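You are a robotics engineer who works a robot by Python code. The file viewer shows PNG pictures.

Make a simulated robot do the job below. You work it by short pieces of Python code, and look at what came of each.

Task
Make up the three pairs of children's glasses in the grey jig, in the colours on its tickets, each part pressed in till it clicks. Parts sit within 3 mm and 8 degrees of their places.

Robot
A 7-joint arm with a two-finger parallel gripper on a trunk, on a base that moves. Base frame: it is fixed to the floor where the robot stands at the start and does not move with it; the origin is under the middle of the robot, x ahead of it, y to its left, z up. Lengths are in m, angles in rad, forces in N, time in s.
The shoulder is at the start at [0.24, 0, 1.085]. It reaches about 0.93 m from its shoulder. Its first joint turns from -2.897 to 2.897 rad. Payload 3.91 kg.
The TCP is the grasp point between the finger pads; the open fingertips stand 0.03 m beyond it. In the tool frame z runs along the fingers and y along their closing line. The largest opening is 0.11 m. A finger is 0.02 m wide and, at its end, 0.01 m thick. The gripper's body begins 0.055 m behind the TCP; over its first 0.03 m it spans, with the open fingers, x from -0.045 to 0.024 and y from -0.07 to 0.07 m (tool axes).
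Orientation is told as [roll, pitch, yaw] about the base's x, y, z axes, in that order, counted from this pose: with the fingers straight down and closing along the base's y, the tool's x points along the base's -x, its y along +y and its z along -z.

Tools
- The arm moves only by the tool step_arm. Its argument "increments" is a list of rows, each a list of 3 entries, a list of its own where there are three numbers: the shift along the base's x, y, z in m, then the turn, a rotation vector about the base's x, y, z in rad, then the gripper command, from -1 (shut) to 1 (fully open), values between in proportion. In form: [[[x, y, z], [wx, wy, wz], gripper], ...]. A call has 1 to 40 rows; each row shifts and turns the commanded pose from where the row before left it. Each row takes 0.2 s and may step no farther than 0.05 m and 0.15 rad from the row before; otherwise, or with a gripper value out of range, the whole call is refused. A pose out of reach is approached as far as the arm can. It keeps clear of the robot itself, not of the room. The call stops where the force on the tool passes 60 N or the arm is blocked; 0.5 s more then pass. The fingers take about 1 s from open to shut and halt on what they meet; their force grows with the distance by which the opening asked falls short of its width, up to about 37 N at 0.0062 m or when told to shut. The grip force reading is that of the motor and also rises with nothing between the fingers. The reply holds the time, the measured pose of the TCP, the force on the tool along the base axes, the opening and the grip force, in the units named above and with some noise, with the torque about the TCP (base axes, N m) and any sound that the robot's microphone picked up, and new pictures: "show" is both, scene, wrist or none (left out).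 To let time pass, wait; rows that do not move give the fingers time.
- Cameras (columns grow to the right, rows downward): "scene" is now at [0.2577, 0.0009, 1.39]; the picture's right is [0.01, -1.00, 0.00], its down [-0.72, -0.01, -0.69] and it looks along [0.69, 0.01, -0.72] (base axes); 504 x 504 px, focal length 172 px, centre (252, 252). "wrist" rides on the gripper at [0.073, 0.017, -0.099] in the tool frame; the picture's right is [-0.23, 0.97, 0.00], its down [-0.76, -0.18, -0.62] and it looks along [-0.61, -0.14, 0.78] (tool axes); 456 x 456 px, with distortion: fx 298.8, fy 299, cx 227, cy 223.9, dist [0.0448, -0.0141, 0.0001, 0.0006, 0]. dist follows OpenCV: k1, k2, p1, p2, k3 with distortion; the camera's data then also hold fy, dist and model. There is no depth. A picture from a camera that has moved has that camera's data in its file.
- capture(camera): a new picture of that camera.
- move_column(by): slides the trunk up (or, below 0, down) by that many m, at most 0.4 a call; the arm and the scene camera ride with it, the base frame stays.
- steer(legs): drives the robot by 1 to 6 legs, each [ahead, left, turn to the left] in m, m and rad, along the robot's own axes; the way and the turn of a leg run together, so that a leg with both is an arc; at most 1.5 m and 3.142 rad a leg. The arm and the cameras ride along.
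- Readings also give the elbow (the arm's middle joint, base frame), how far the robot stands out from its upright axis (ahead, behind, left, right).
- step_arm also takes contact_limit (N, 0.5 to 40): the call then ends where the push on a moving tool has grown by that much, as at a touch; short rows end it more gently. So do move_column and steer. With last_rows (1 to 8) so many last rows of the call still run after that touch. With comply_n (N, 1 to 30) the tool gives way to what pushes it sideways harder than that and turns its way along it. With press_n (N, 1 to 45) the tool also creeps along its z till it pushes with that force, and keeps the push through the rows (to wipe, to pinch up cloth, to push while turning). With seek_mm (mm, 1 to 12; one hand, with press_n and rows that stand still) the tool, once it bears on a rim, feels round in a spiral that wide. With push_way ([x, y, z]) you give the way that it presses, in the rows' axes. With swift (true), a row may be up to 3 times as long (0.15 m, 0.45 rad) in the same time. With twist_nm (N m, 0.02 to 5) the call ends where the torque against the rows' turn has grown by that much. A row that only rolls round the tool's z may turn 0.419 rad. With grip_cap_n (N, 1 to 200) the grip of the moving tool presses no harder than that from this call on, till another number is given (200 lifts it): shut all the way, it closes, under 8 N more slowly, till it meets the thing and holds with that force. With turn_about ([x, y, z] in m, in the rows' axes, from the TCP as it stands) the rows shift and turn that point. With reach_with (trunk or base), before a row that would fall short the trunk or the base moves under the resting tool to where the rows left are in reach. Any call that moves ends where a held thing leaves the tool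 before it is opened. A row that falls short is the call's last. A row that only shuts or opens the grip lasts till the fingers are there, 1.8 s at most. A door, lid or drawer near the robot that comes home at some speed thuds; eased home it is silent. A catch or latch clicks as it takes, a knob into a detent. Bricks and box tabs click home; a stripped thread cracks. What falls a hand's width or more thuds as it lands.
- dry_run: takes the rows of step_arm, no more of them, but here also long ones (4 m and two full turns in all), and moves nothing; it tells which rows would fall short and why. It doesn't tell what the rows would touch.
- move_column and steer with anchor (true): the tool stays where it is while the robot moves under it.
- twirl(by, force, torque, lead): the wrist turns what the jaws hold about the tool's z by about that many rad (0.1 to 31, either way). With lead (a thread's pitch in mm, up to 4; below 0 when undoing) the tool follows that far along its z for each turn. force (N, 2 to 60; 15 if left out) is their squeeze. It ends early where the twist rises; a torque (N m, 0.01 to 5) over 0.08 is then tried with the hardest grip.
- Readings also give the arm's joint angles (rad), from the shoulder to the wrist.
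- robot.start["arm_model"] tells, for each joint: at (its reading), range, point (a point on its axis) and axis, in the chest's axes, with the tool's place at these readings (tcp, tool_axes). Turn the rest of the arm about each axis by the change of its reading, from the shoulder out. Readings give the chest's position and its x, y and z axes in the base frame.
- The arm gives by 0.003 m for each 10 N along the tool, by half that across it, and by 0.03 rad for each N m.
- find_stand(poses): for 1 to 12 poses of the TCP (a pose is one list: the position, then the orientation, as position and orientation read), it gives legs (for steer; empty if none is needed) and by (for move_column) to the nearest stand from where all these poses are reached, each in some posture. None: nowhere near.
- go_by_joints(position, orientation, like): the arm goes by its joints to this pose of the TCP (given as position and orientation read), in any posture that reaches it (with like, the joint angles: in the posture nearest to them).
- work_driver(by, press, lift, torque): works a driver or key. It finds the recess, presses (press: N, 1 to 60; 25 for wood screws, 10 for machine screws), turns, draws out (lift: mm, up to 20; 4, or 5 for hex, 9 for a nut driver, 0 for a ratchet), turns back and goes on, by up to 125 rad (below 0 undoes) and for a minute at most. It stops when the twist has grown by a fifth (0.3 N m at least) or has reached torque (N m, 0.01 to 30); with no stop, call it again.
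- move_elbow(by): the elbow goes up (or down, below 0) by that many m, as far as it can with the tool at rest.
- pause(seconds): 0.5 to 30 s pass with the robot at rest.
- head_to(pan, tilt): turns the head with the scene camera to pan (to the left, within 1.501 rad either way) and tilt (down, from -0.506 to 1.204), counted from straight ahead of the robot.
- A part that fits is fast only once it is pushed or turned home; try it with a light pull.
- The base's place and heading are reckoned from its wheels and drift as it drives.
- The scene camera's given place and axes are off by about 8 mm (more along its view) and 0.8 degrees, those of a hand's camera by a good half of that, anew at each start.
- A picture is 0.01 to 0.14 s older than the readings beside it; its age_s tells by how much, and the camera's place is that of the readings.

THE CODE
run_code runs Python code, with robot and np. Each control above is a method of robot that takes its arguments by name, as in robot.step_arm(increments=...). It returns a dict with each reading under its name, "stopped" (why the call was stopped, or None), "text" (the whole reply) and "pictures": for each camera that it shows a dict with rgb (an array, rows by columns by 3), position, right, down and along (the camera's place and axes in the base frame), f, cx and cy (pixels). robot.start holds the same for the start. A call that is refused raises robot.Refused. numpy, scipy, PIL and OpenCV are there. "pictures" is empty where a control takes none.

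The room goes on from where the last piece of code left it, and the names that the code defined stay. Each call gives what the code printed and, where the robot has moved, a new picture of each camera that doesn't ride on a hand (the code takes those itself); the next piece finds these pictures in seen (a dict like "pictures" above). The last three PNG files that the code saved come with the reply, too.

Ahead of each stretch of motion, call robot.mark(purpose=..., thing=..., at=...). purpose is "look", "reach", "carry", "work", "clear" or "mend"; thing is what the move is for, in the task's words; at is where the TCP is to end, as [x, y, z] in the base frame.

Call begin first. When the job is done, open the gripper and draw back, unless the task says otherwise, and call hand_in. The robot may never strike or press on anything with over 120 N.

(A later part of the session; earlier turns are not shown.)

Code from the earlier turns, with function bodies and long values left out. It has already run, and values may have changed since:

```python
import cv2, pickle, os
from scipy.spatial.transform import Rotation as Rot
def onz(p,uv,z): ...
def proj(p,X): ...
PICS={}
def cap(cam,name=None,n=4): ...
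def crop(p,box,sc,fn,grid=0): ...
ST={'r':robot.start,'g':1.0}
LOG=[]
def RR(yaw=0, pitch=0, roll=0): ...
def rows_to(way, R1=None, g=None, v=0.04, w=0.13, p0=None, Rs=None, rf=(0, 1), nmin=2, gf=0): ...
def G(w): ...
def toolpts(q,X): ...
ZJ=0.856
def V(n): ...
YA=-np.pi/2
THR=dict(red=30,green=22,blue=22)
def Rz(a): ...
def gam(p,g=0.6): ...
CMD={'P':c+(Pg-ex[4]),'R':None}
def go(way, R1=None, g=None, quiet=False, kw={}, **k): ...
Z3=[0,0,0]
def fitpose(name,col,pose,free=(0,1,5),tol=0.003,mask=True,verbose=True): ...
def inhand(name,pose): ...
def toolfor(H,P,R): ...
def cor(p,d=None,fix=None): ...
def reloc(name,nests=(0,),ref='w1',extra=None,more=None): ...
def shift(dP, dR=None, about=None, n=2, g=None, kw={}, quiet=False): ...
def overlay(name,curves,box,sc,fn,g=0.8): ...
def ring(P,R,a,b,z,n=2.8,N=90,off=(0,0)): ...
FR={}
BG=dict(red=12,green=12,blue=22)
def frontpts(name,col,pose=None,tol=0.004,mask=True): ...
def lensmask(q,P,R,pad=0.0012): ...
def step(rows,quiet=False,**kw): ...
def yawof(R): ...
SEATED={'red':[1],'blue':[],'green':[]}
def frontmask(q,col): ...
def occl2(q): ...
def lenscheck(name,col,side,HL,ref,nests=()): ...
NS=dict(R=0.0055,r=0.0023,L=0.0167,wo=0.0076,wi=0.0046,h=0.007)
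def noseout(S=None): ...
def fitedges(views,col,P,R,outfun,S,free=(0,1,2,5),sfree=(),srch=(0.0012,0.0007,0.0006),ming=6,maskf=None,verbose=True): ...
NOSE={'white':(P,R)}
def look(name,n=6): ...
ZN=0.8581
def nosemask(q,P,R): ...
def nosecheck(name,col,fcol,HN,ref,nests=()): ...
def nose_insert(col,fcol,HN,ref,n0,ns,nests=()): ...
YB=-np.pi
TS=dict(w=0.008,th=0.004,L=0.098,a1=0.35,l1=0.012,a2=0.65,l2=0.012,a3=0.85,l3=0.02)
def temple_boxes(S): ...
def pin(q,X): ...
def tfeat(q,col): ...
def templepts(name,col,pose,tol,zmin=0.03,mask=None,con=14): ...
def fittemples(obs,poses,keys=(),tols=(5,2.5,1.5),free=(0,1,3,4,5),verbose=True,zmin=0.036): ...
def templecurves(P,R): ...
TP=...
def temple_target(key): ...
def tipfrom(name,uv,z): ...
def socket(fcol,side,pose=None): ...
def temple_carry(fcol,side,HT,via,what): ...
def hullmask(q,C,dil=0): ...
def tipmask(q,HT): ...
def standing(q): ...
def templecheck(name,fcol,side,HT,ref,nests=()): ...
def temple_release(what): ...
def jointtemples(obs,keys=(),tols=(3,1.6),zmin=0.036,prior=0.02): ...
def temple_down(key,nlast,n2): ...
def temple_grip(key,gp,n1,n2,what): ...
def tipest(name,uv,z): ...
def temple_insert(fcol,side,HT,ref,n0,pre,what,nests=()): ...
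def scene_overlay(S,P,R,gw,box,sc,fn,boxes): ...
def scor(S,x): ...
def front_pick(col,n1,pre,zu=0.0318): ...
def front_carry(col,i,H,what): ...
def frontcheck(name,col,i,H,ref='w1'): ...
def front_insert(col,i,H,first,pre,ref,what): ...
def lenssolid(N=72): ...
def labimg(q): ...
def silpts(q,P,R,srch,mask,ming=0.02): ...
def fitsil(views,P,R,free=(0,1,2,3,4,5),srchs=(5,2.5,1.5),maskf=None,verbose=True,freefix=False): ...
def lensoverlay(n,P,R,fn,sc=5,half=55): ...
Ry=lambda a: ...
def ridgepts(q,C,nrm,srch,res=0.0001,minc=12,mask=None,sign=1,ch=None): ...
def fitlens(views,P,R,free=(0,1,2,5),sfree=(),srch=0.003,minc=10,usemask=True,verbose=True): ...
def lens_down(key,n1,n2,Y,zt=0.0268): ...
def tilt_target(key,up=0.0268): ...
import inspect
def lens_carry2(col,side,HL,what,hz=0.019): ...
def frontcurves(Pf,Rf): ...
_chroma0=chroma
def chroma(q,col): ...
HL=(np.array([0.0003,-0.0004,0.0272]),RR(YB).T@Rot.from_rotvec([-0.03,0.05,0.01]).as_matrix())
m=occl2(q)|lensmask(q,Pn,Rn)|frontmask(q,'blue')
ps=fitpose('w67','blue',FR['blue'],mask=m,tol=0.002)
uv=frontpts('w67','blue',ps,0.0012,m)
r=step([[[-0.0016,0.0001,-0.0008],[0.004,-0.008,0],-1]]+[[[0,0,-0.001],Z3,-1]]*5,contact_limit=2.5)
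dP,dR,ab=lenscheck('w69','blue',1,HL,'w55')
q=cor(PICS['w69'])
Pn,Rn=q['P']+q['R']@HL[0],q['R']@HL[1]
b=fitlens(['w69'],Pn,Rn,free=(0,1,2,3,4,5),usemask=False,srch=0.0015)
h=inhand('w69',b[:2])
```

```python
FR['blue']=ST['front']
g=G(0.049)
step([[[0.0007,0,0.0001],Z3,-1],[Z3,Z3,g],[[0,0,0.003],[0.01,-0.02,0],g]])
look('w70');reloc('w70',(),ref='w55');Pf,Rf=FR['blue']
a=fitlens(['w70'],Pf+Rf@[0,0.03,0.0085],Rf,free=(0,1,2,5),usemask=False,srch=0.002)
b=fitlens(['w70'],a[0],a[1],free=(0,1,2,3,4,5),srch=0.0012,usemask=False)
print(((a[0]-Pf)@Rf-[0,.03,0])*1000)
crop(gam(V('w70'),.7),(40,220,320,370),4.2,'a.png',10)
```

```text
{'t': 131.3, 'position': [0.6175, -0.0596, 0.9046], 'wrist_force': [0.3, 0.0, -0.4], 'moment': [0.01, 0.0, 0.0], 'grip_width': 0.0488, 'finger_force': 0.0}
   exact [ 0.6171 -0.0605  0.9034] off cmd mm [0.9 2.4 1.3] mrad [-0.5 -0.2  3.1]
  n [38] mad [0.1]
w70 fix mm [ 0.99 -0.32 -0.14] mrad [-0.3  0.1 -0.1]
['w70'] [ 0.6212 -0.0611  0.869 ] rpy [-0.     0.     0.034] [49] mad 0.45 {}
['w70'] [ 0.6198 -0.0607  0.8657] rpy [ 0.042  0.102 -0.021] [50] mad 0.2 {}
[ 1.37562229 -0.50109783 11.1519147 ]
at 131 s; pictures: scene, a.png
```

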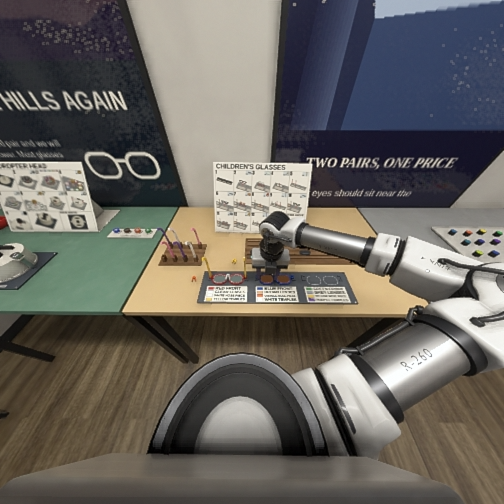

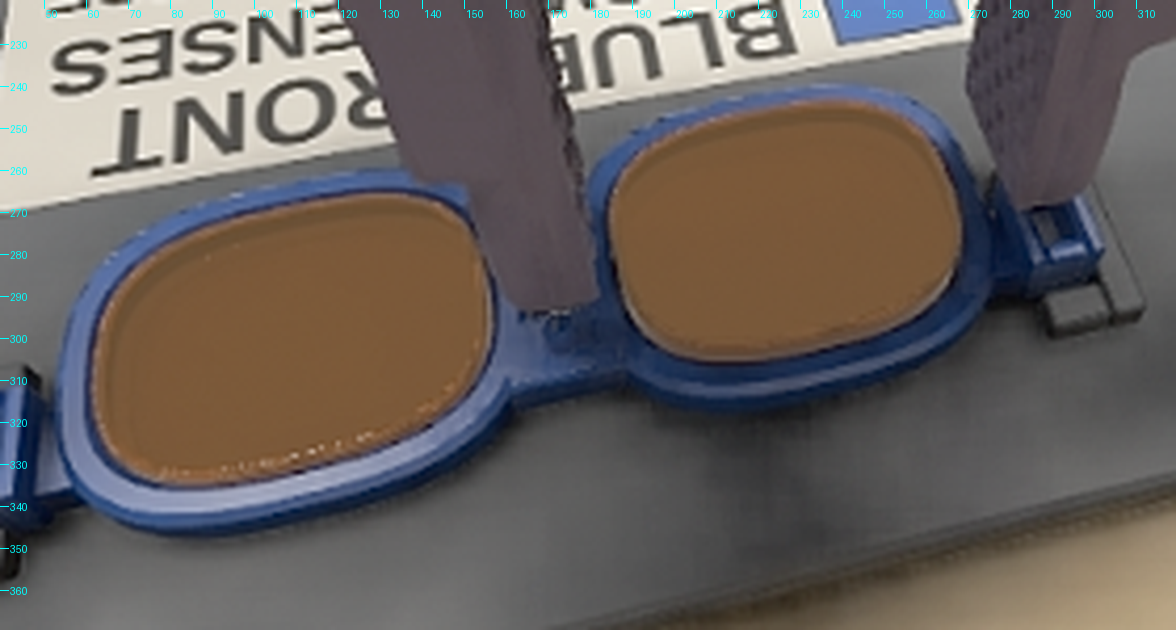

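```python
q=cor(PICS['w70']);Pf,Rf=FR['blue']
ps=fitpose('w70','blue',FR['blue'],mask=occl2(q)|lensmask(q,Pf+[0,.03,.0086],Rf)|frontmask(q,'blue'),tol=0.002);Pf,Rf=ps
lensoverlay('w70',Pf+Rf@[0,.03,.0086],Rf,'a.png',9,half=55)
crop(gam(V('w70'),.7),(170,225,285,325),9,'b.png',10)
print(q['P'],CMD['P'])
```

```text
w70 blue [ 0.6196 -0.0905  0.8578] [0.     0.     0.0086] 697 mad 0.52
[ 0.6180573  -0.06083392  0.90327351] [ 0.61619747 -0.06287383  0.90208103]
at 131 s; pictures: a.png, b.png
```

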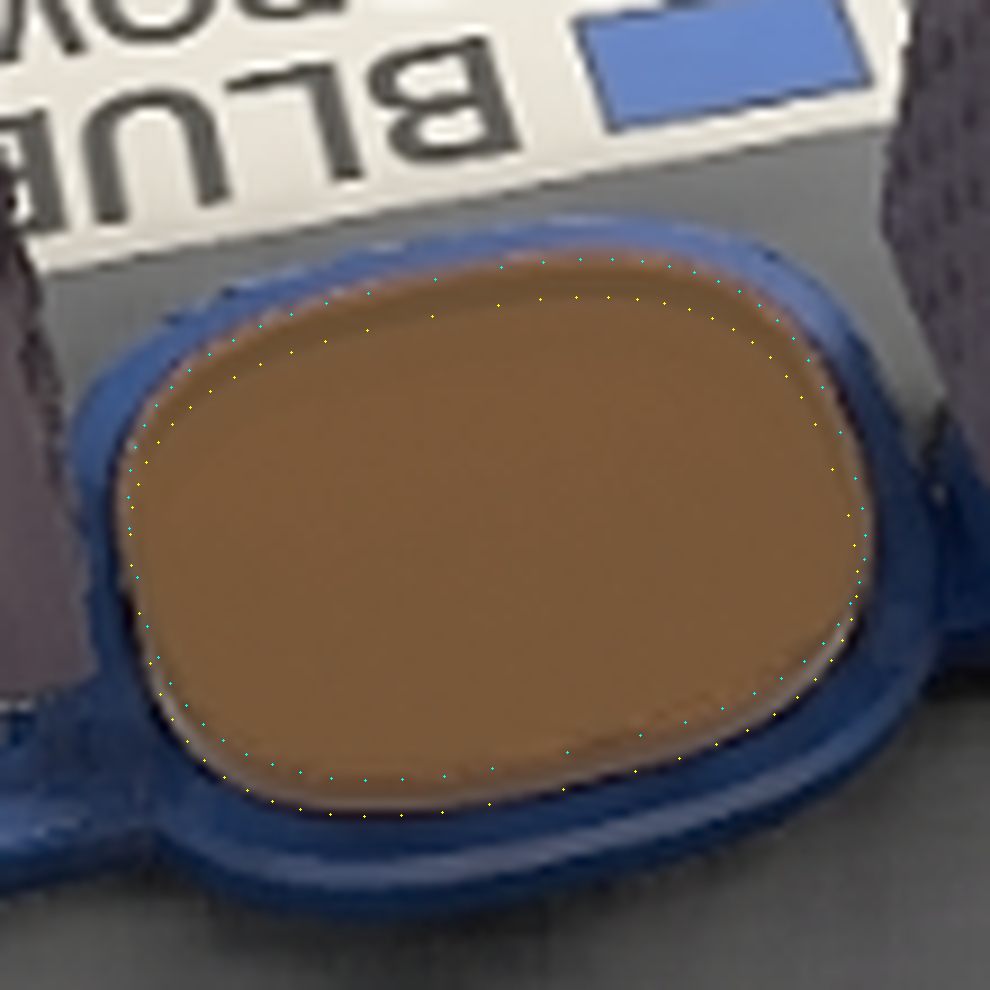

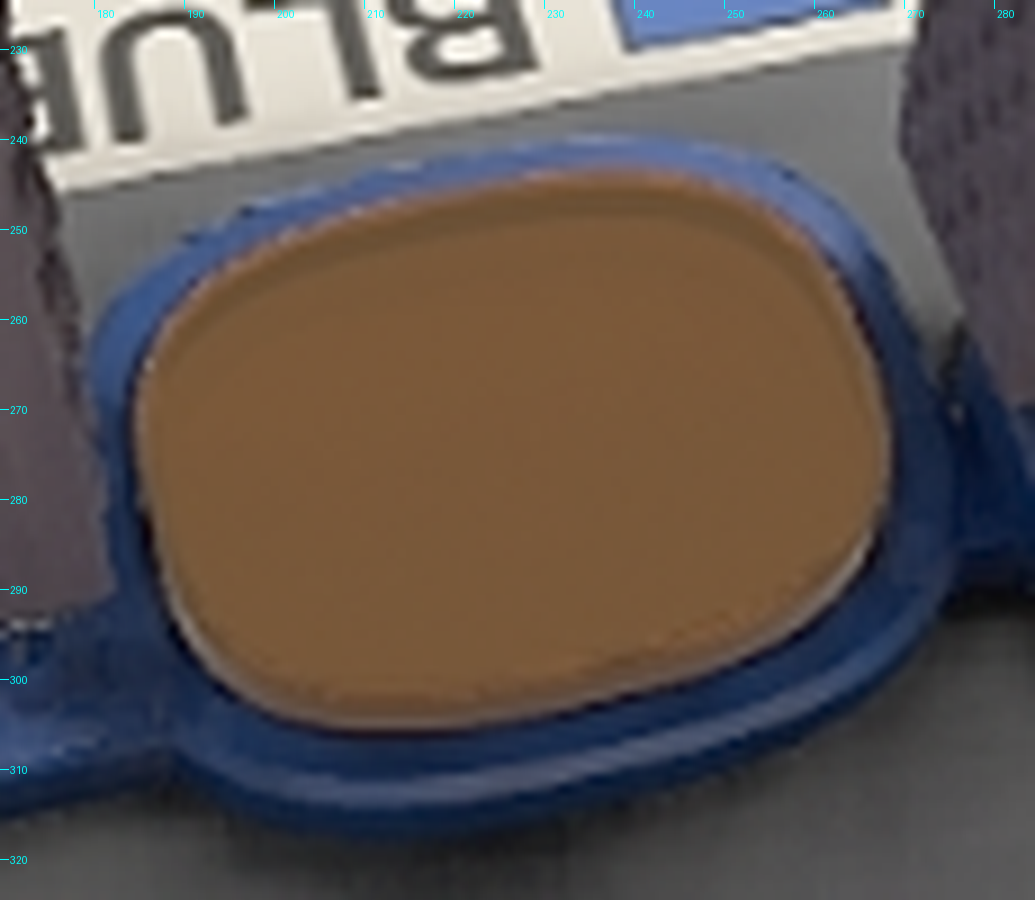

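```python
def lens_press2(what,total=0.0145,dx=(0,0)):
    robot.mark(purpose='work',thing=what,at=(CMD['P']-[0,0,0.008]).round(4).tolist())
    gp=G(0.004);return step([[[dx[0],dx[1],0],Z3,gp],[Z3,Z3,gp],[[0,0,-0.0055],Z3,gp]]+[[[0,0,-(total-0.0055)/4],Z3,gp]]*4) if False else step([[Z3,Z3,gp],[[dx[0],dx[1],-0.0055],Z3,gp]]+[[[0,0,-(total-0.0055)/4],Z3,gp]]*4)
r=lens_press2('second brown lens',0.0143,(0.0015,0))
print([l for l in r['text'].split('\n') if 'heard' in l])
```

```text
{'t': 135.5, 'position': [0.6178, -0.06, 0.8969], 'wrist_force': [-1.0, 1.4, 20.0], 'moment': [-0.08, 0.19, -0.06], 'grip_width': 0.0037, 'finger_force': 0.0}
   >> heard: snap
   exact [ 0.6183 -0.0606  0.8969] off cmd mm [0.6 2.3 9.2] mrad [-1.  -1.   5.3]
['heard: snap']
at 136 s; pictures: scene
```

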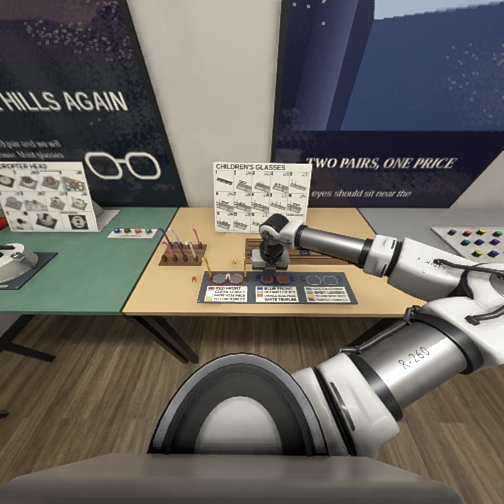

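```python
SEATED['blue'].append(1)
print([(l['t'],l['position'][2],l['wrist_force'][2]) for l in LOG if 'snap' in l['text']])
TH=0.08
def orange_target(P,R,th=TH,off=0.002):
    Rg=Rz(yawof(R))@Ry(-th)@RR(YA)
    tipc=P+R@[-0.00565-off,0,0];tipc[2]=0.8540
    return tipc-Rg@[0,0,0.030],Rg
Pg,Rg=orange_target(*NOSE['orange']);ax=-Rg[:,2];print(Pg,ax)
hov=Pg+ax*0.058
def bodypts(P,R,hy=0.057):
    B=np.array([[x,y,z] for x in np.linspace(-.026,.026,14) for y in(-hy,hy) for z in np.linspace(-.055,-.105,11)]);return B@R.T+P
W=np.vstack([B@TP['white1'][1].T+TP['white1'][0] for B in temple_boxes(TS)])
h=(W-Pg)@Rg;print('white1 nearest tool y',h[:,1].min().round(4),h[h[:,1].argmin()].round(4))
Wr=np.vstack([B+socket('red',1)-[0,0,0.008] for B in temple_boxes(TS)]);h=(Wr-Pg)@Rg;print('red temple nearest tool x',h[:,0].max().round(4),h[h[:,0].argmax()].round(4))
way=[CMD['P']+[0,0,0.06],np.array([0.620,-0.052,1.042]),hov+ax*(1.042-hov[2])/ax[2],hov]
rows=rows_to(way,Rg,G(0.036),p0=CMD['P'],Rs=CMD['R'],rf=(0.22,0.8),gf=0.1)
print(len(rows),robot.dry_run(increments=rows)['text'])
print(np.cumsum([r[0] for r in rows],0).round(3)+CMD['P'].round(3))
```

```text
[(36.2, 0.8957, 18.4), (52.1, 0.8954, 21.4), (60.5, 0.8997, 0.3), (77.6, 0.9465, -0.6), (91.3, 0.9466, 0.1), (119.4, 0.8961, 17.2), (135.5, 0.8969, 20.0)]
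[0.62036154 0.20517124 0.88390405] [-0.0786903  -0.01393539  0.99680171]
white1 nearest tool y 0.0666 [-0.0004  0.0666 -0.0876]
red temple nearest tool x -0.0568 [-0.0568 -0.0219 -0.1007]
25 every row is in reach
[[ 0.618 -0.063  0.898]
 [ 0.618 -0.063  0.918]
 [ 0.618 -0.063  0.938]
 [ 0.618 -0.062  0.958]
 [ 0.619 -0.06   0.978]
 [ 0.619 -0.057  0.998]
 [ 0.62  -0.053  1.018]
 [ 0.62  -0.041  1.034]
 [ 0.619 -0.023  1.041]
 [ 0.618 -0.003  1.042]
 [ 0.617  0.017  1.042]
 [ 0.616  0.037  1.042]
 [ 0.615  0.057  1.042]
 [ 0.614  0.078  1.042]
 [ 0.613  0.098  1.042]
 [ 0.612  0.118  1.042]
 [ 0.611  0.138  1.042]
 [ 0.61   0.158  1.042]
 [ 0.61   0.178  1.04 ]
 [ 0.61   0.195  1.03 ]
 [ 0.611  0.203  1.012]
 [ 0.612  0.204  0.992]
 [ 0.614  0.204  0.972]
 [ 0.615  0.204  0.952]
 [ 0.616  0.204  0.942]]
at 136 s; pictures: scene
```

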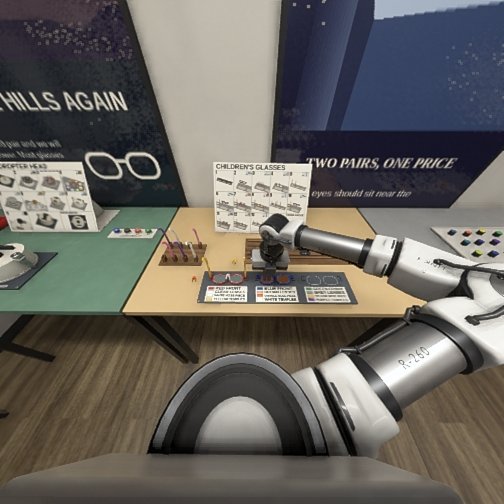

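```python
def orange_target(P,R,th=0.09,off=0.003):
    Rg=Rz(yawof(R))@Ry(-th)@RR(YA)
    tipc=P+R@[-0.00565-off,0,0];tipc[2]=0.8543
    return tipc-Rg@[0,0,0.030],Rg
Pg,Rg=orange_target(*NOSE['orange']);ax=-Rg[:,2];hov=Pg+ax*0.058
robot.mark(purpose='reach',thing='orange nose piece',at=Pg.round(4).tolist())
way=[CMD['P']+[0,0,0.06],np.array([0.620,-0.052,1.042]),hov+ax*(1.042-hov[2])/ax[2],hov]
go(way,Rg,G(0.036),rf=(0.18,0.92),gf=0.1,w=0.14)
look('w71');P,R=NOSE['orange']
P,R,S_=fitedges(['w71'],'orange',np.r_[P[:2],ZN],R,noseout,NS,free=(0,1,5),srch=(0.0025,0.0012,0.0008))
overlay('w71',[(noseout()[0]@R.T+P,(255,0,0))]+[(templecurves(*TP['white1']),(0,255,255))],(0,0,456,456),2.3,'a.png',0.8)
crop(seen['scene'] if False else cap('scene','s71',4),(140,150,300,320),6,'b.png',10)
```

```text
{'t': 139.6, 'position': [0.6154, 0.2047, 0.9435], 'wrist_force': [-0.2, 0.0, 0.7], 'moment': [0.0, 0.0, -0.03], 'grip_width': 0.0359, 'finger_force': 0.0}
   exact [0.6143 0.2048 0.9407] off cmd mm [ 0.4  0.8 -1.3] mrad [-3.1  4.7  3. ]
['w71'] [0.6308 0.2066 0.8581] [0.    0.    0.146] [76] mad 0.22 {}
at 140 s; pictures: scene, a.png, b.png
```

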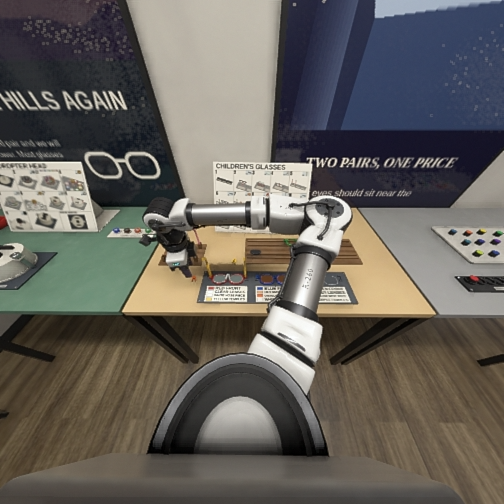

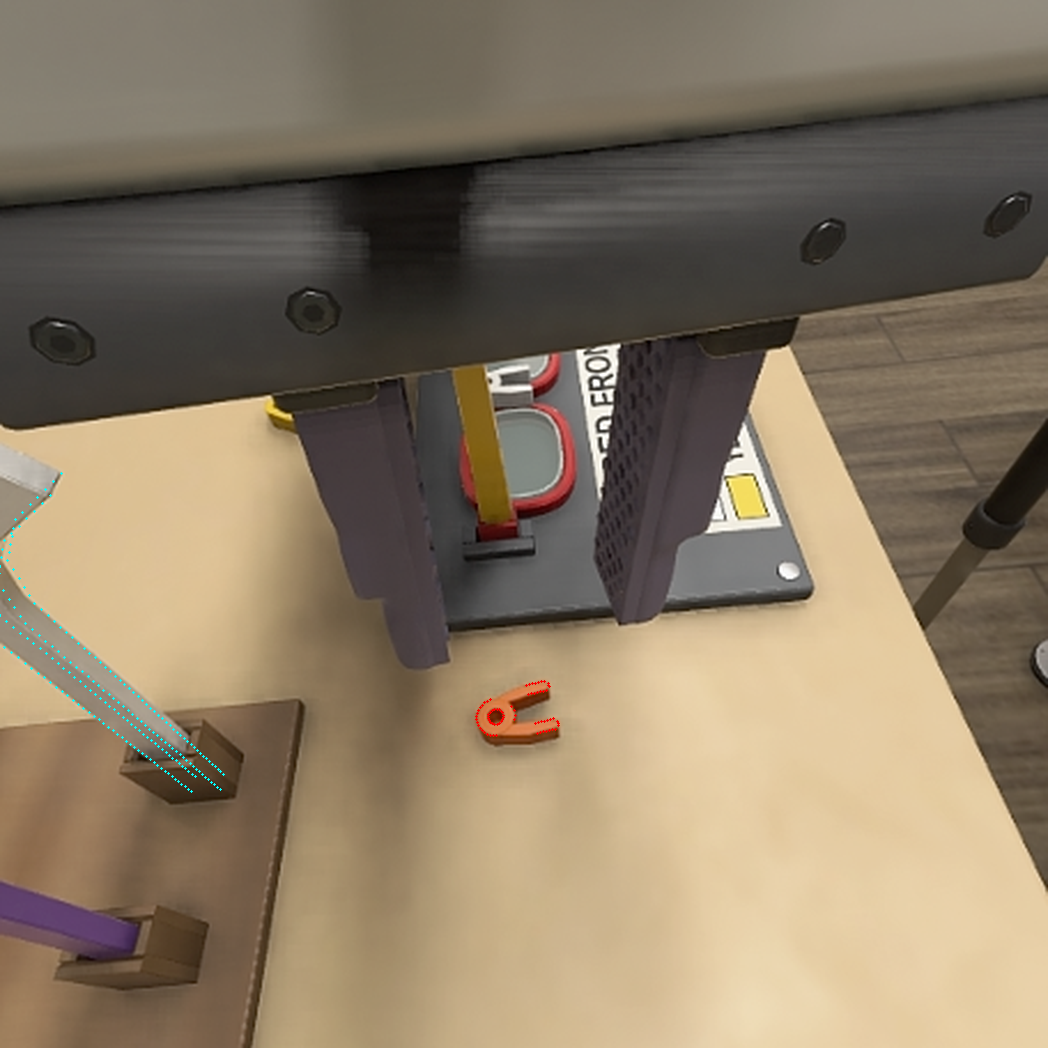

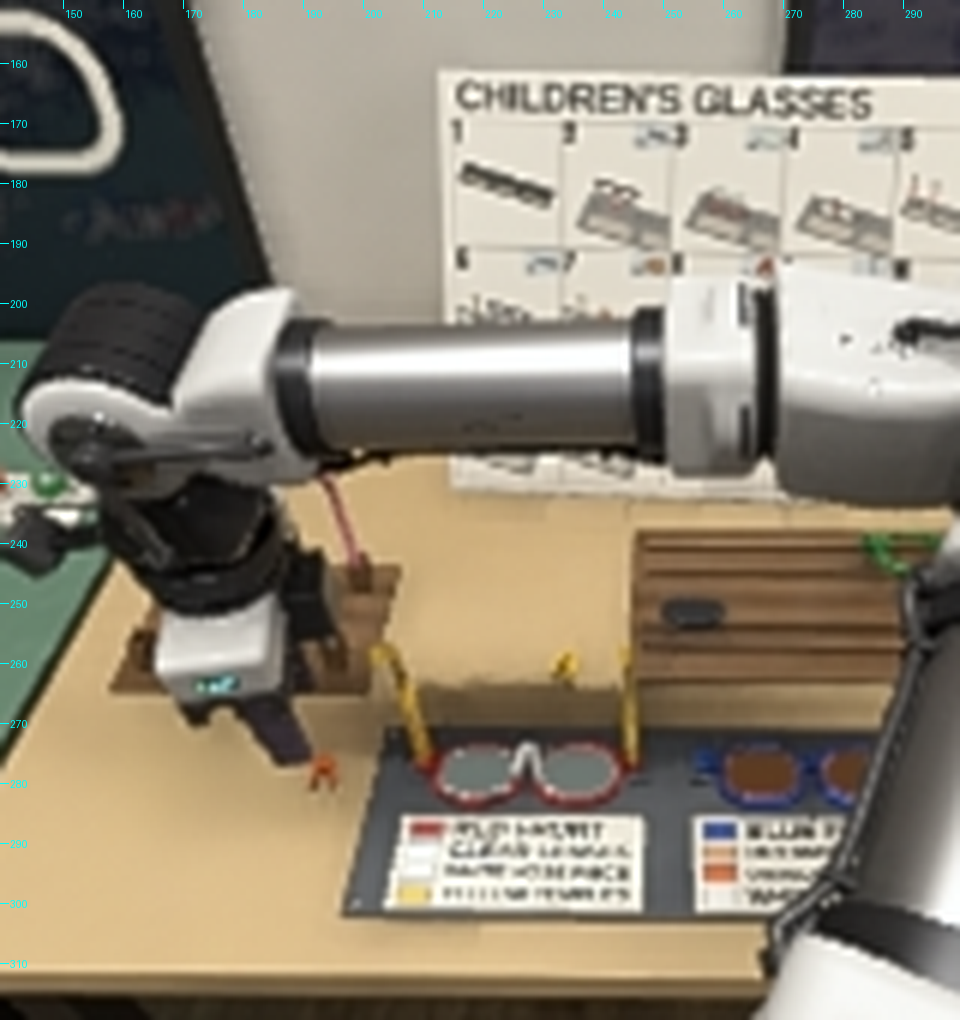

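```python
NOSE['orange']=(P,Rz(0.152));q=cor(PICS['w71'])
overlay('w71',[(templecurves(*TP['white1']),(0,255,255))],(0,170,120,360),5,'b.png',1)
Pg,Rg=orange_target(*NOSE['orange']);h=(W-Pg)@Rg;print('white1 nearest tool y',h[:,1].min().round(4))
dP=Pg-q['P'];dR=Rot.from_matrix(Rg@q['R'].T).as_rotvec();print((dP*1000).round(1),(dR*1000).round(1))
go(CMD['P']+dP+[0,0,0.0008],Rot.from_rotvec(dR*[.3,.3,1]).as_matrix()@CMD['R'],G(0.036),v=0.012,rf=(0,0.5),kw=dict(contact_limit=3))
look('w72');P,R=NOSE['orange']
b=fitedges(['w72'],'orange',P,R,noseout,NS,srch=(0.002,0.001,0.0007,0.0006))
P,R,S_=fitedges(['w72'],'orange',P,R,noseout,NS,free=(0,1,5),srch=(0.002,0.001,0.0007,0.0006));NOSE['orange']=(P,R)
h=inhand('w72',(P,R));print('in hand',h[0].round(4),(h[0]+h[1]@[-0.00565,0,0]).round(4),inhand('w72',b[:2])[0].round(4),Rot.from_matrix(RR(YA)@h[1]).as_rotvec().round(3))
overlay('w72',[(noseout()[0]@R.T+P,(255,0,0))],(160,210,310,320),7,'a.png',1)
```

```text
white1 nearest tool y 0.0683
[  4.5  -0.3 -57.6] [  3.1  -4.8 -26.3]
{'t': 142.4, 'position': [0.6196, 0.2057, 0.8852], 'wrist_force': [0.7, 0.0, -0.3], 'moment': [0.0, 0.02, 0.02], 'grip_width': 0.0359, 'finger_force': 0.0}
   exact [0.62   0.2046 0.8862] off cmd mm [1.6 0.8 1. ] mrad [-5.7  2.8  6.4]
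['w72'] [0.6313 0.2063 0.8566] [0.    0.    0.145] [76] mad 0.14 {}
['w72'] [0.6311 0.2071 0.8581] [0.    0.    0.144] [76] mad 0.16 {}
in hand [0.     0.0088 0.0281] [0.0001 0.0031 0.0276] [-0.0008  0.0086  0.0296] [ 0.004  0.088 -0.011]
at 142 s; pictures: scene, b.png, a.png
```

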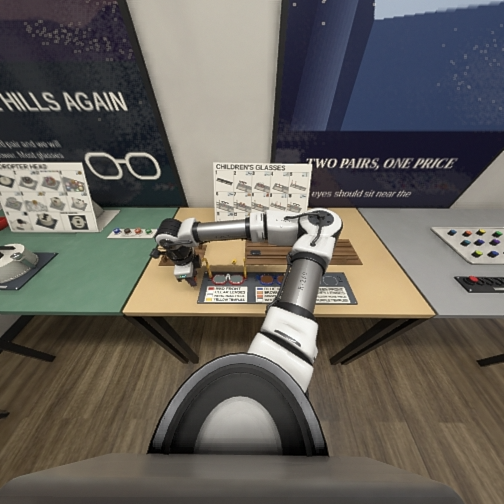

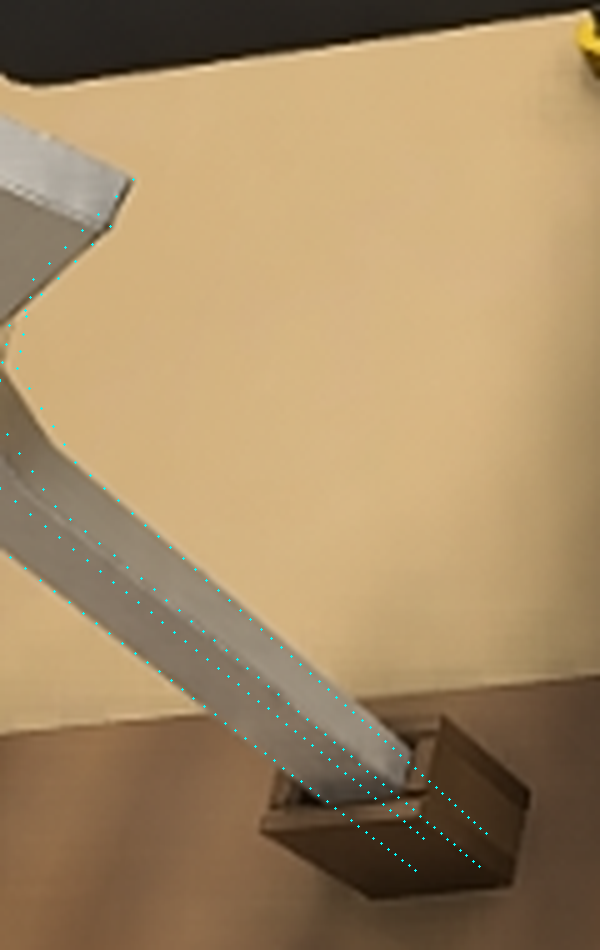

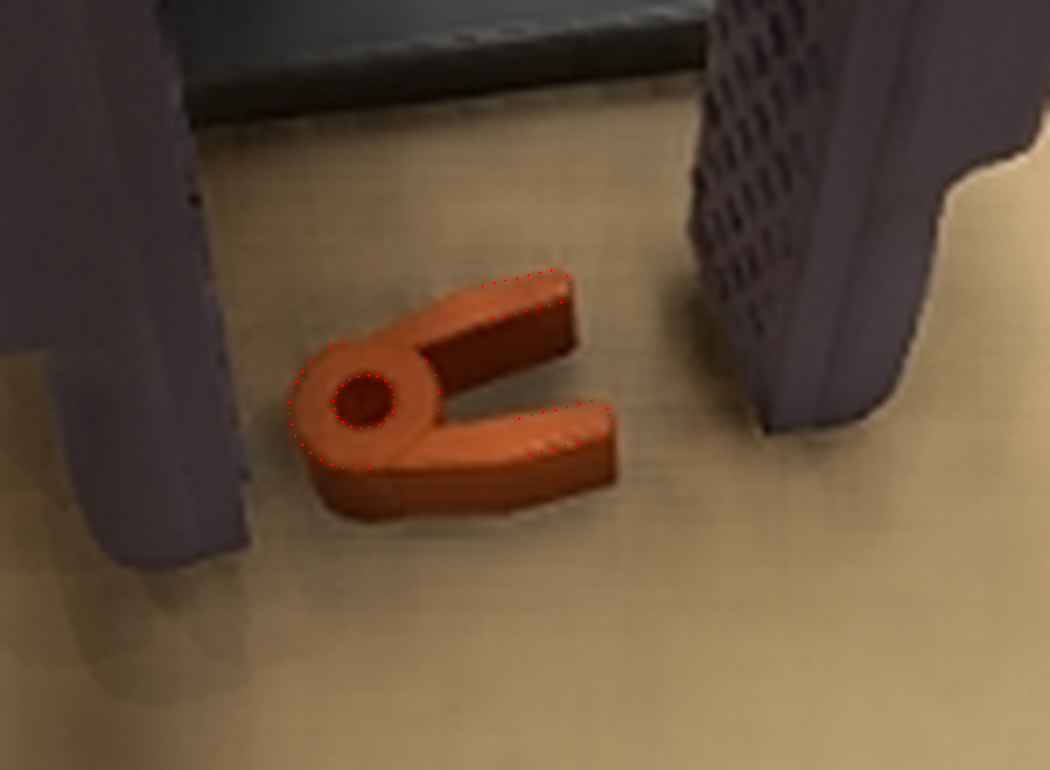

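```python
step([[[0.0005,0,-0.0018],Z3,G(0.029)],[Z3,Z3,-1]],grip_cap_n=28)
look('w73');q=cor(PICS['w73']);P,R=q['P']+q['R']@[0,0.0056,0.0258],q['R']@RR(YA).T
b=fitedges(['w73'],'orange',P,R,noseout,NS,free=(0,1,2,3,4,5),srch=(0.0015,0.0007,0.0006));a=fitedges(['w73'],'orange',P,R,noseout,NS,free=(0,1,5),srch=(0.0015,0.0007,0.0006))
for x in(a,b):
    h=inhand('w73',x[:2]);print('in hand',h[0].round(4),Rot.from_matrix(RR(YA)@h[1]).as_rotvec().round(3))
overlay('w73',[(noseout()[0]@a[1].T+a[0],(255,0,0))],(180,220,290,310),10,'a.png',0.8)
```

```text
{'t': 143.5, 'position': [0.6195, 0.2052, 0.8848], 'wrist_force': [-0.6, -0.7, 0.7], 'moment': [0.01, -0.02, 0.0], 'grip_width': 0.0215, 'finger_force': 24.9}
   exact [0.6194 0.2039 0.883 ] off cmd mm [ 0.5  0.1 -0.4] mrad [-4.5  3.8  5.7]
['w73'] [0.6279 0.2041 0.854 ] [-0.094  0.06   0.128] [75] mad 0.3 {}
['w73'] [0.6276 0.2067 0.8583] [ 0.006 -0.087  0.204] [75] mad 0.35 {}
in hand [0.0007 0.0058 0.0258] [ 0.004 -0.     0.049]
in hand [-0.0019  0.0053  0.0301] [-0.087  0.154 -0.022]
at 144 s; pictures: scene, a.png
```

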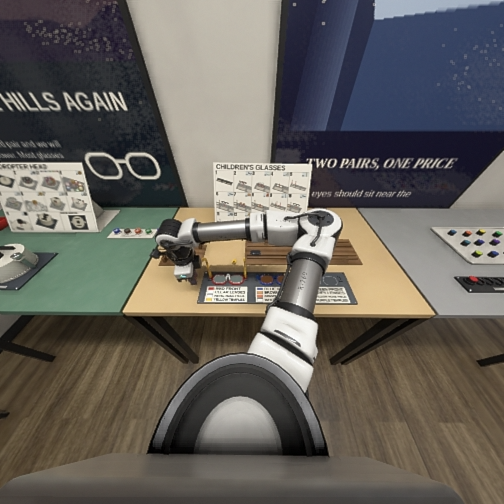

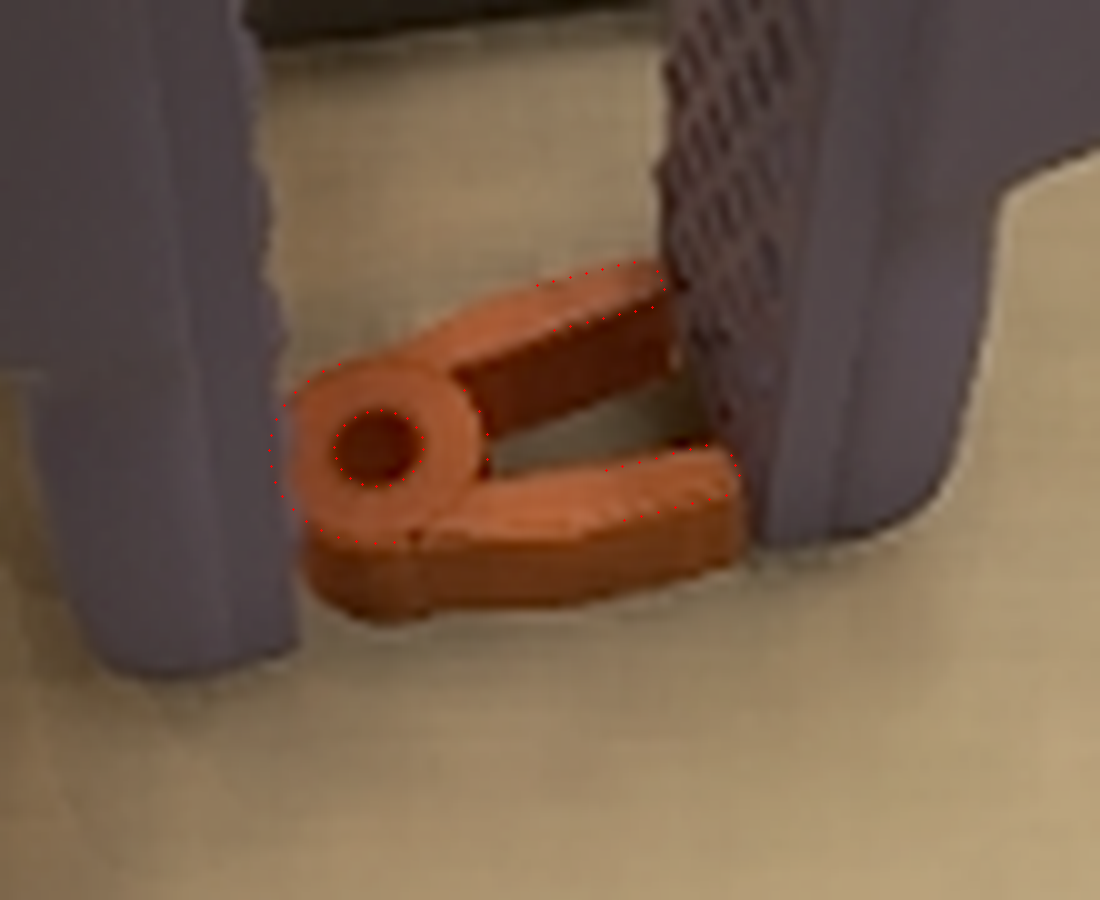

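```python
q=cor(PICS['w73']);yw=yawof(q['R']@RR(YA).T);print(yw)
def nosetilt(name,col,z0,pitches=(0,0.03,0.06,0.09,0.12)):
    q=cor(PICS[name])
    for th in pitches:
        Rh=RR(YA).T@Ry(th);P,R=q['P']+q['R']@[0,0.0056,z0],q['R']@Rh
        a=fitedges([name],col,P,R,noseout,NS,free=(0,1,5),srch=(0.0015,0.0007,0.0006),maskf=occl3,verbose=True)
        h=inhand(name,a[:2]);print('   pitch',th,'in hand',h[0].round(4),Rot.from_matrix(RR(YA)@h[1]).as_rotvec().round(3))
def occl3(q):
    m=np.zeros((456,456),np.uint8);h=q['gw']/2
    for s in (1,-1):
        B=[[x,s*y,z] for x in(-.009,.009) for y,z in((h-.0008,.030),(h+.0115,.030),(h+.0115,0.0),(h-.0008,-.06))]
        if s==1: cv2.fillConvexPoly(m,cv2.convexHull(proj(q,toolpts(q,B)).clip(-2000,2000).astype(np.int32)),1)
    return m
nosetilt('w73','orange',0.0258)
for n in PICS:
    if n[0]=='w' and 'gw' in PICS[n] and abs(PICS[n]['gw']-0.0215)<0.0005: print(n)
```

```text
0.15503174967863836
['w73'] [0.6277 0.2067 0.8583] [ 0.006 -0.087  0.2  ] [63] mad 0.27 {}
   pitch 0 in hand [0.0006 0.0059 0.0258] [ 0.004 -0.     0.045]
['w73'] [0.6277 0.2067 0.8583] [ 0.002 -0.057  0.182] [62] mad 0.27 {}
   pitch 0.03 in hand [0.0006 0.0059 0.0258] [0.002 0.03  0.027]
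['w73'] [0.6277 0.2067 0.8583] [-0.001 -0.027  0.169] [61] mad 0.25 {}
   pitch 0.06 in hand [0.0007 0.0059 0.0258] [0.001 0.06  0.014]
['w73'] [0.6277 0.2067 0.8583] [-0.003  0.003  0.156] [61] mad 0.27 {}
   pitch 0.09 in hand [0.0007 0.006  0.0258] [0.    0.09  0.001]
['w73'] [0.6277 0.2068 0.8583] [-0.006  0.033  0.14 ] [61] mad 0.25 {}
   pitch 0.12 in hand [0.0007 0.006  0.0258] [-0.     0.12  -0.014]
w30
w31
w32
w33
w34
w35
w73
at 144 s; pictures: none, as the robot has not moved
```

```python
HN=(np.array([0.0007,0.0059,0.0258]),RR(YA).T@Ry(0.075))
Pf,Rf=FR['blue'];peg=Pf+Rf@[0.009,0,0.011]
Pt,Rt=toolfor(HN,peg+[0,0,0.007+0.009],Rf);print(Pt)
robot.mark(purpose='carry',thing='orange nose piece',at=[round(Pt[0],4),round(Pt[1],4),0.898])
ax=-CMD['R'][:,2];top_=CMD['P']+ax*(1.045-CMD['P'][2])/ax[2]
way=[top_,np.array([Pt[0],-0.035,1.045]),Pt+[0,0,0.04],Pt]
rows=rows_to(way,Rt,-1,p0=CMD['P'],Rs=CMD['R'],rf=(0.25,0.75),v=0.036)
print((np.cumsum([r[0] for r in rows],0)+CMD['P']).round(3))
step(rows)
look('w74');reloc('w74',(),ref='w55',extra=standing(cor(PICS['w74'])));nosetilt('w74','orange',0.0258,(0,0.045,0.09))
crop(gam(V('w74'),.8),(150,200,320,370),6,'a.png',10)
```

```text
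[ 0.62100491 -0.09125149  0.91008926]
[[ 0.617  0.204  0.901]
 [ 0.614  0.203  0.936]
 [ 0.611  0.203  0.971]
 [ 0.608  0.202  1.006]
 [ 0.606  0.189  1.037]
 [ 0.608  0.156  1.045]
 [ 0.61   0.121  1.045]
 [ 0.612  0.086  1.045]
 [ 0.615  0.051  1.045]
 [ 0.617  0.016  1.045]
 [ 0.62  -0.019  1.041]
 [ 0.621 -0.048  1.021]
 [ 0.621 -0.066  0.992]
 [ 0.621 -0.084  0.962]
 [ 0.621 -0.091  0.928]
 [ 0.621 -0.091  0.91 ]]
{'t': 147.1, 'position': [0.6201, -0.0902, 0.9107], 'wrist_force': [0.0, 0.1, 0.0], 'moment': [-0.01, -0.05, -0.03], 'grip_width': 0.0215, 'finger_force': 25.4}
   exact [ 0.6199 -0.0904  0.9108] off cmd mm [-1.1  0.9  0.7] mrad [-0.7  1.7  6.2]
  n [74] mad [0.06]
w74 fix mm [ 0.8   0.3  -1.45] mrad [-0.  -0.9 -0.7]
['w74'] [ 0.6285 -0.0893  0.884 ] [ 0.001 -0.074  0.053] [58] mad 0.31 {}
   pitch 0 in hand [0.0007 0.0059 0.0258] [ 0.003 -0.     0.047]
['w74'] [ 0.6285 -0.0892  0.884 ] [-0.    -0.029  0.031] [57] mad 0.26 {}
   pitch 0.045 in hand [0.0008 0.0059 0.0258] [0.001 0.045 0.024]
['w74'] [ 0.6286 -0.0892  0.884 ] [-0.001  0.016  0.015] [55] mad 0.28 {}
   pitch 0.09 in hand [0.0008 0.006  0.0258] [0.    0.09  0.008]
at 147 s; pictures: scene, a.png
```

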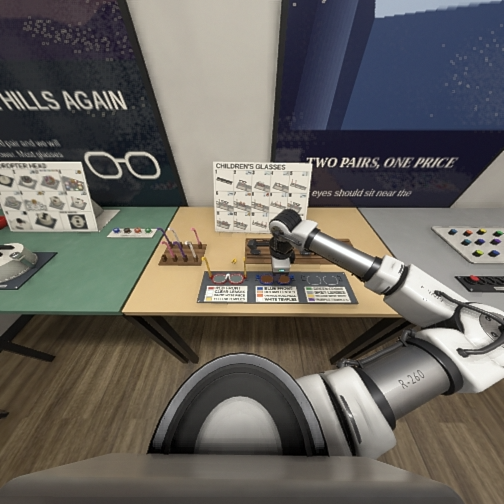

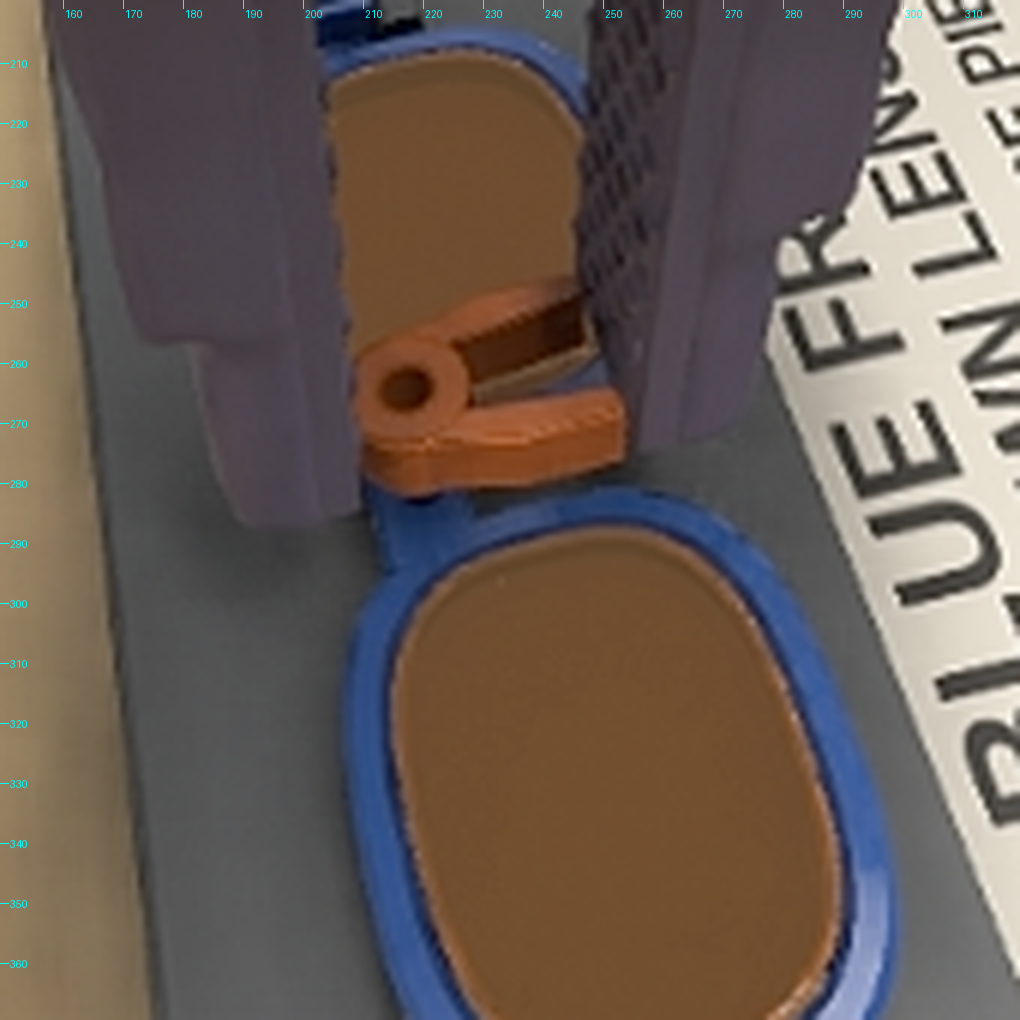

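```python
HN=(np.array([0.0008,0.0059,0.0258]),RR(YA).T@Ry(0.085))
q=cor(PICS['w74']);P_,R_=q['P']+q['R']@HN[0],q['R']@HN[1]
for nm in (True,False):
    ST['norm']=nm;fitpose('w74','blue',FR['blue'],mask=occl2(q)|nosemask(q,P_,R_)|frontmask(q,'blue'),tol=0.002)
ST['norm']=False
dP,dR,ab=nosecheck('w74','orange','blue',HN,'w55')
```

```text
w74 blue [ 0.6198 -0.0908  0.8578] [ 0.      0.     -0.0009] 502 mad 1.06
w74 blue [ 0.6196 -0.0908  0.8578] [0.    0.    0.005] 421 mad 0.36
  n [74] mad [0.06]
w74 fix mm [ 0.8   0.3  -1.45] mrad [-0.  -0.9 -0.7]
['w74'] [ 0.6285 -0.0891  0.884 ] [-0.001  0.011  0.018] [67] mad 0.44 {}
w74 blue [ 0.6196 -0.0908  0.8578] [0.    0.    0.005] 421 mad 0.36
hole mouth to peg tip mm [ 0.2  -1.59 -8.2 ] mrad [  0.8 -10.8 -13.3] in hand [0.0009 0.0059 0.0258]
at 147 s; pictures: a.png
```

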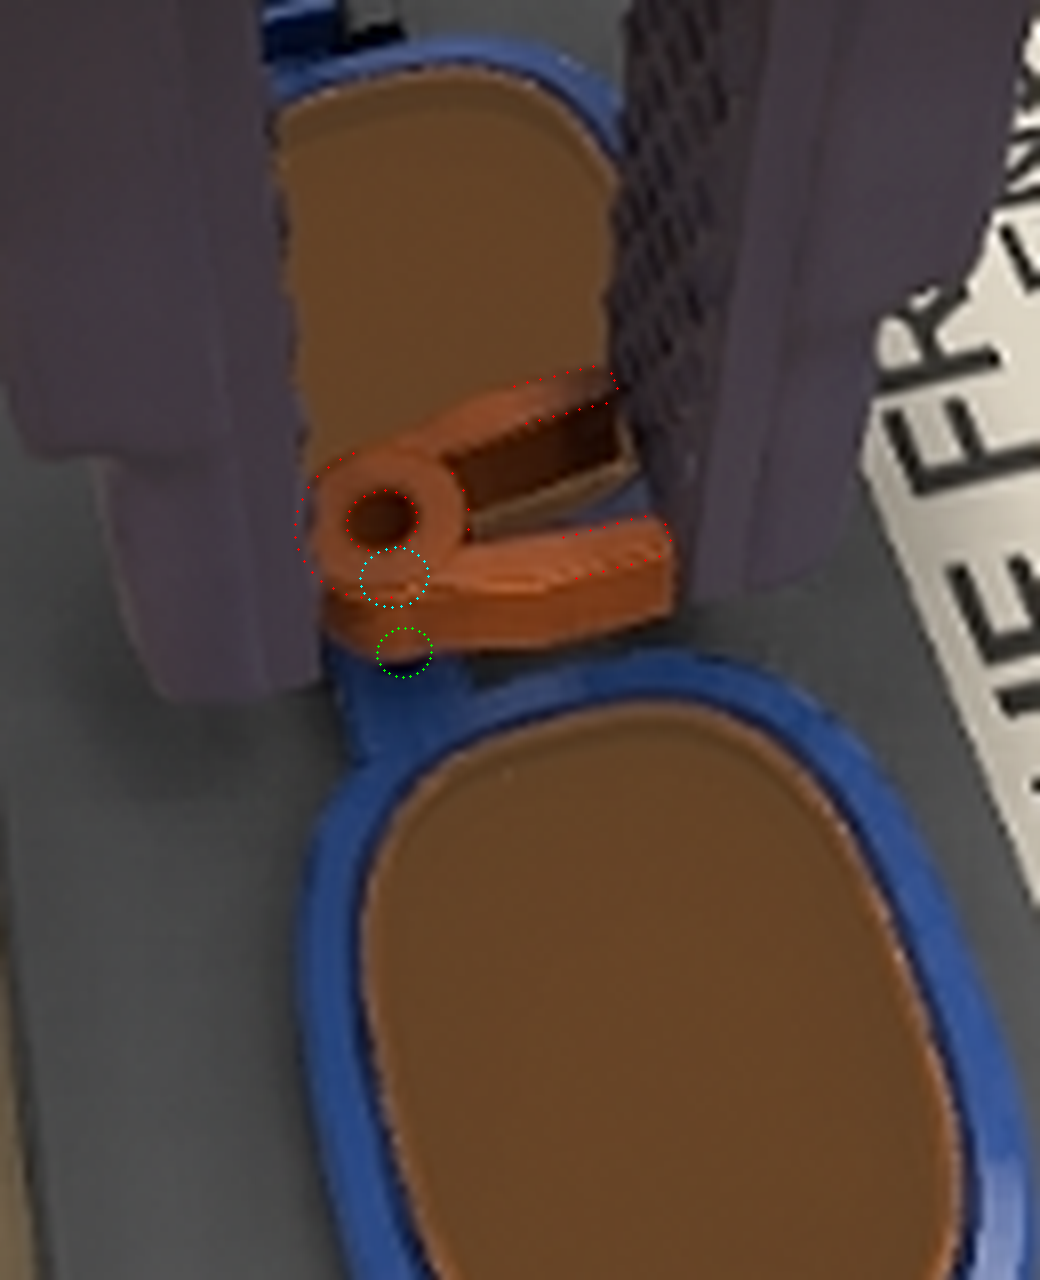

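```python
res=nose_insert('orange','blue',HN,'w55','w74',['w75','w76']);print(res)
```

```text
n [74] mad [0.06]
w74 fix mm [ 0.8   0.3  -1.45] mrad [-0.  -0.9 -0.7]
['w74'] [ 0.6285 -0.0891  0.884 ] [-0.001  0.011  0.018] [67] mad 0.44 {}
w74 blue [ 0.6196 -0.0908  0.8578] [0.    0.    0.005] 421 mad 0.36
hole mouth to peg tip mm [ 0.2  -1.59 -8.2 ] mrad [  0.8 -10.8 -13.3] in hand [0.0009 0.0059 0.0258]
  n [74] mad [0.07]
w75 fix mm [-0.3   0.36 -0.15] mrad [-0.1 -0.2 -0.8]
['w75'] [ 0.6294 -0.0907  0.8793] [-0.001  0.003  0.007] [68] mad 0.33 {}
w75 blue [ 0.6197 -0.0908  0.8578] [0.     0.     0.0061] 399 mad 0.36
hole mouth to peg tip mm [-0.72 -0.11 -3.49] mrad [ 0.7 -2.9 -1.3] in hand [0.0009 0.0059 0.0258]
{'t': 149.9, 'position': [0.6203, -0.0896, 0.8997], 'wrist_force': [0.1, 0.3, 0.5], 'moment': [-0.01, 0.01, -0.01], 'grip_width': 0.0215, 'finger_force': 25.6}
   >> heard: snap
   >> stopped in row 7: the force on the tool changed by as much as was asked; the commanded pose now lies on the row's line, as far along as the tool got
   exact [ 0.6205 -0.0917  0.8984] off cmd mm [0.  1.1 0. ] mrad [-0.9 -2.   6.5]
  n [72] mad [0.05]
w76 fix mm [0.87 1.04 0.14] mrad [-0.2 -0.1 -0.9]
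['w76'] [ 0.6294 -0.0899  0.8733] [-0.001  0.003  0.002] [70] mad 0.26 {}
w76 blue [ 0.6203 -0.0903  0.8578] [ 0.      0.     -0.0006] 407 mad 0.34
hole mouth to peg tip mm [-0.1  -0.41  2.54] mrad [ 0.7 -2.5 -2.4] in hand [0.0008 0.0059 0.0258]
[-9.56744608e-05 -4.07060106e-04  2.54137712e-03]
at 150 s; pictures: scene, a.png
```

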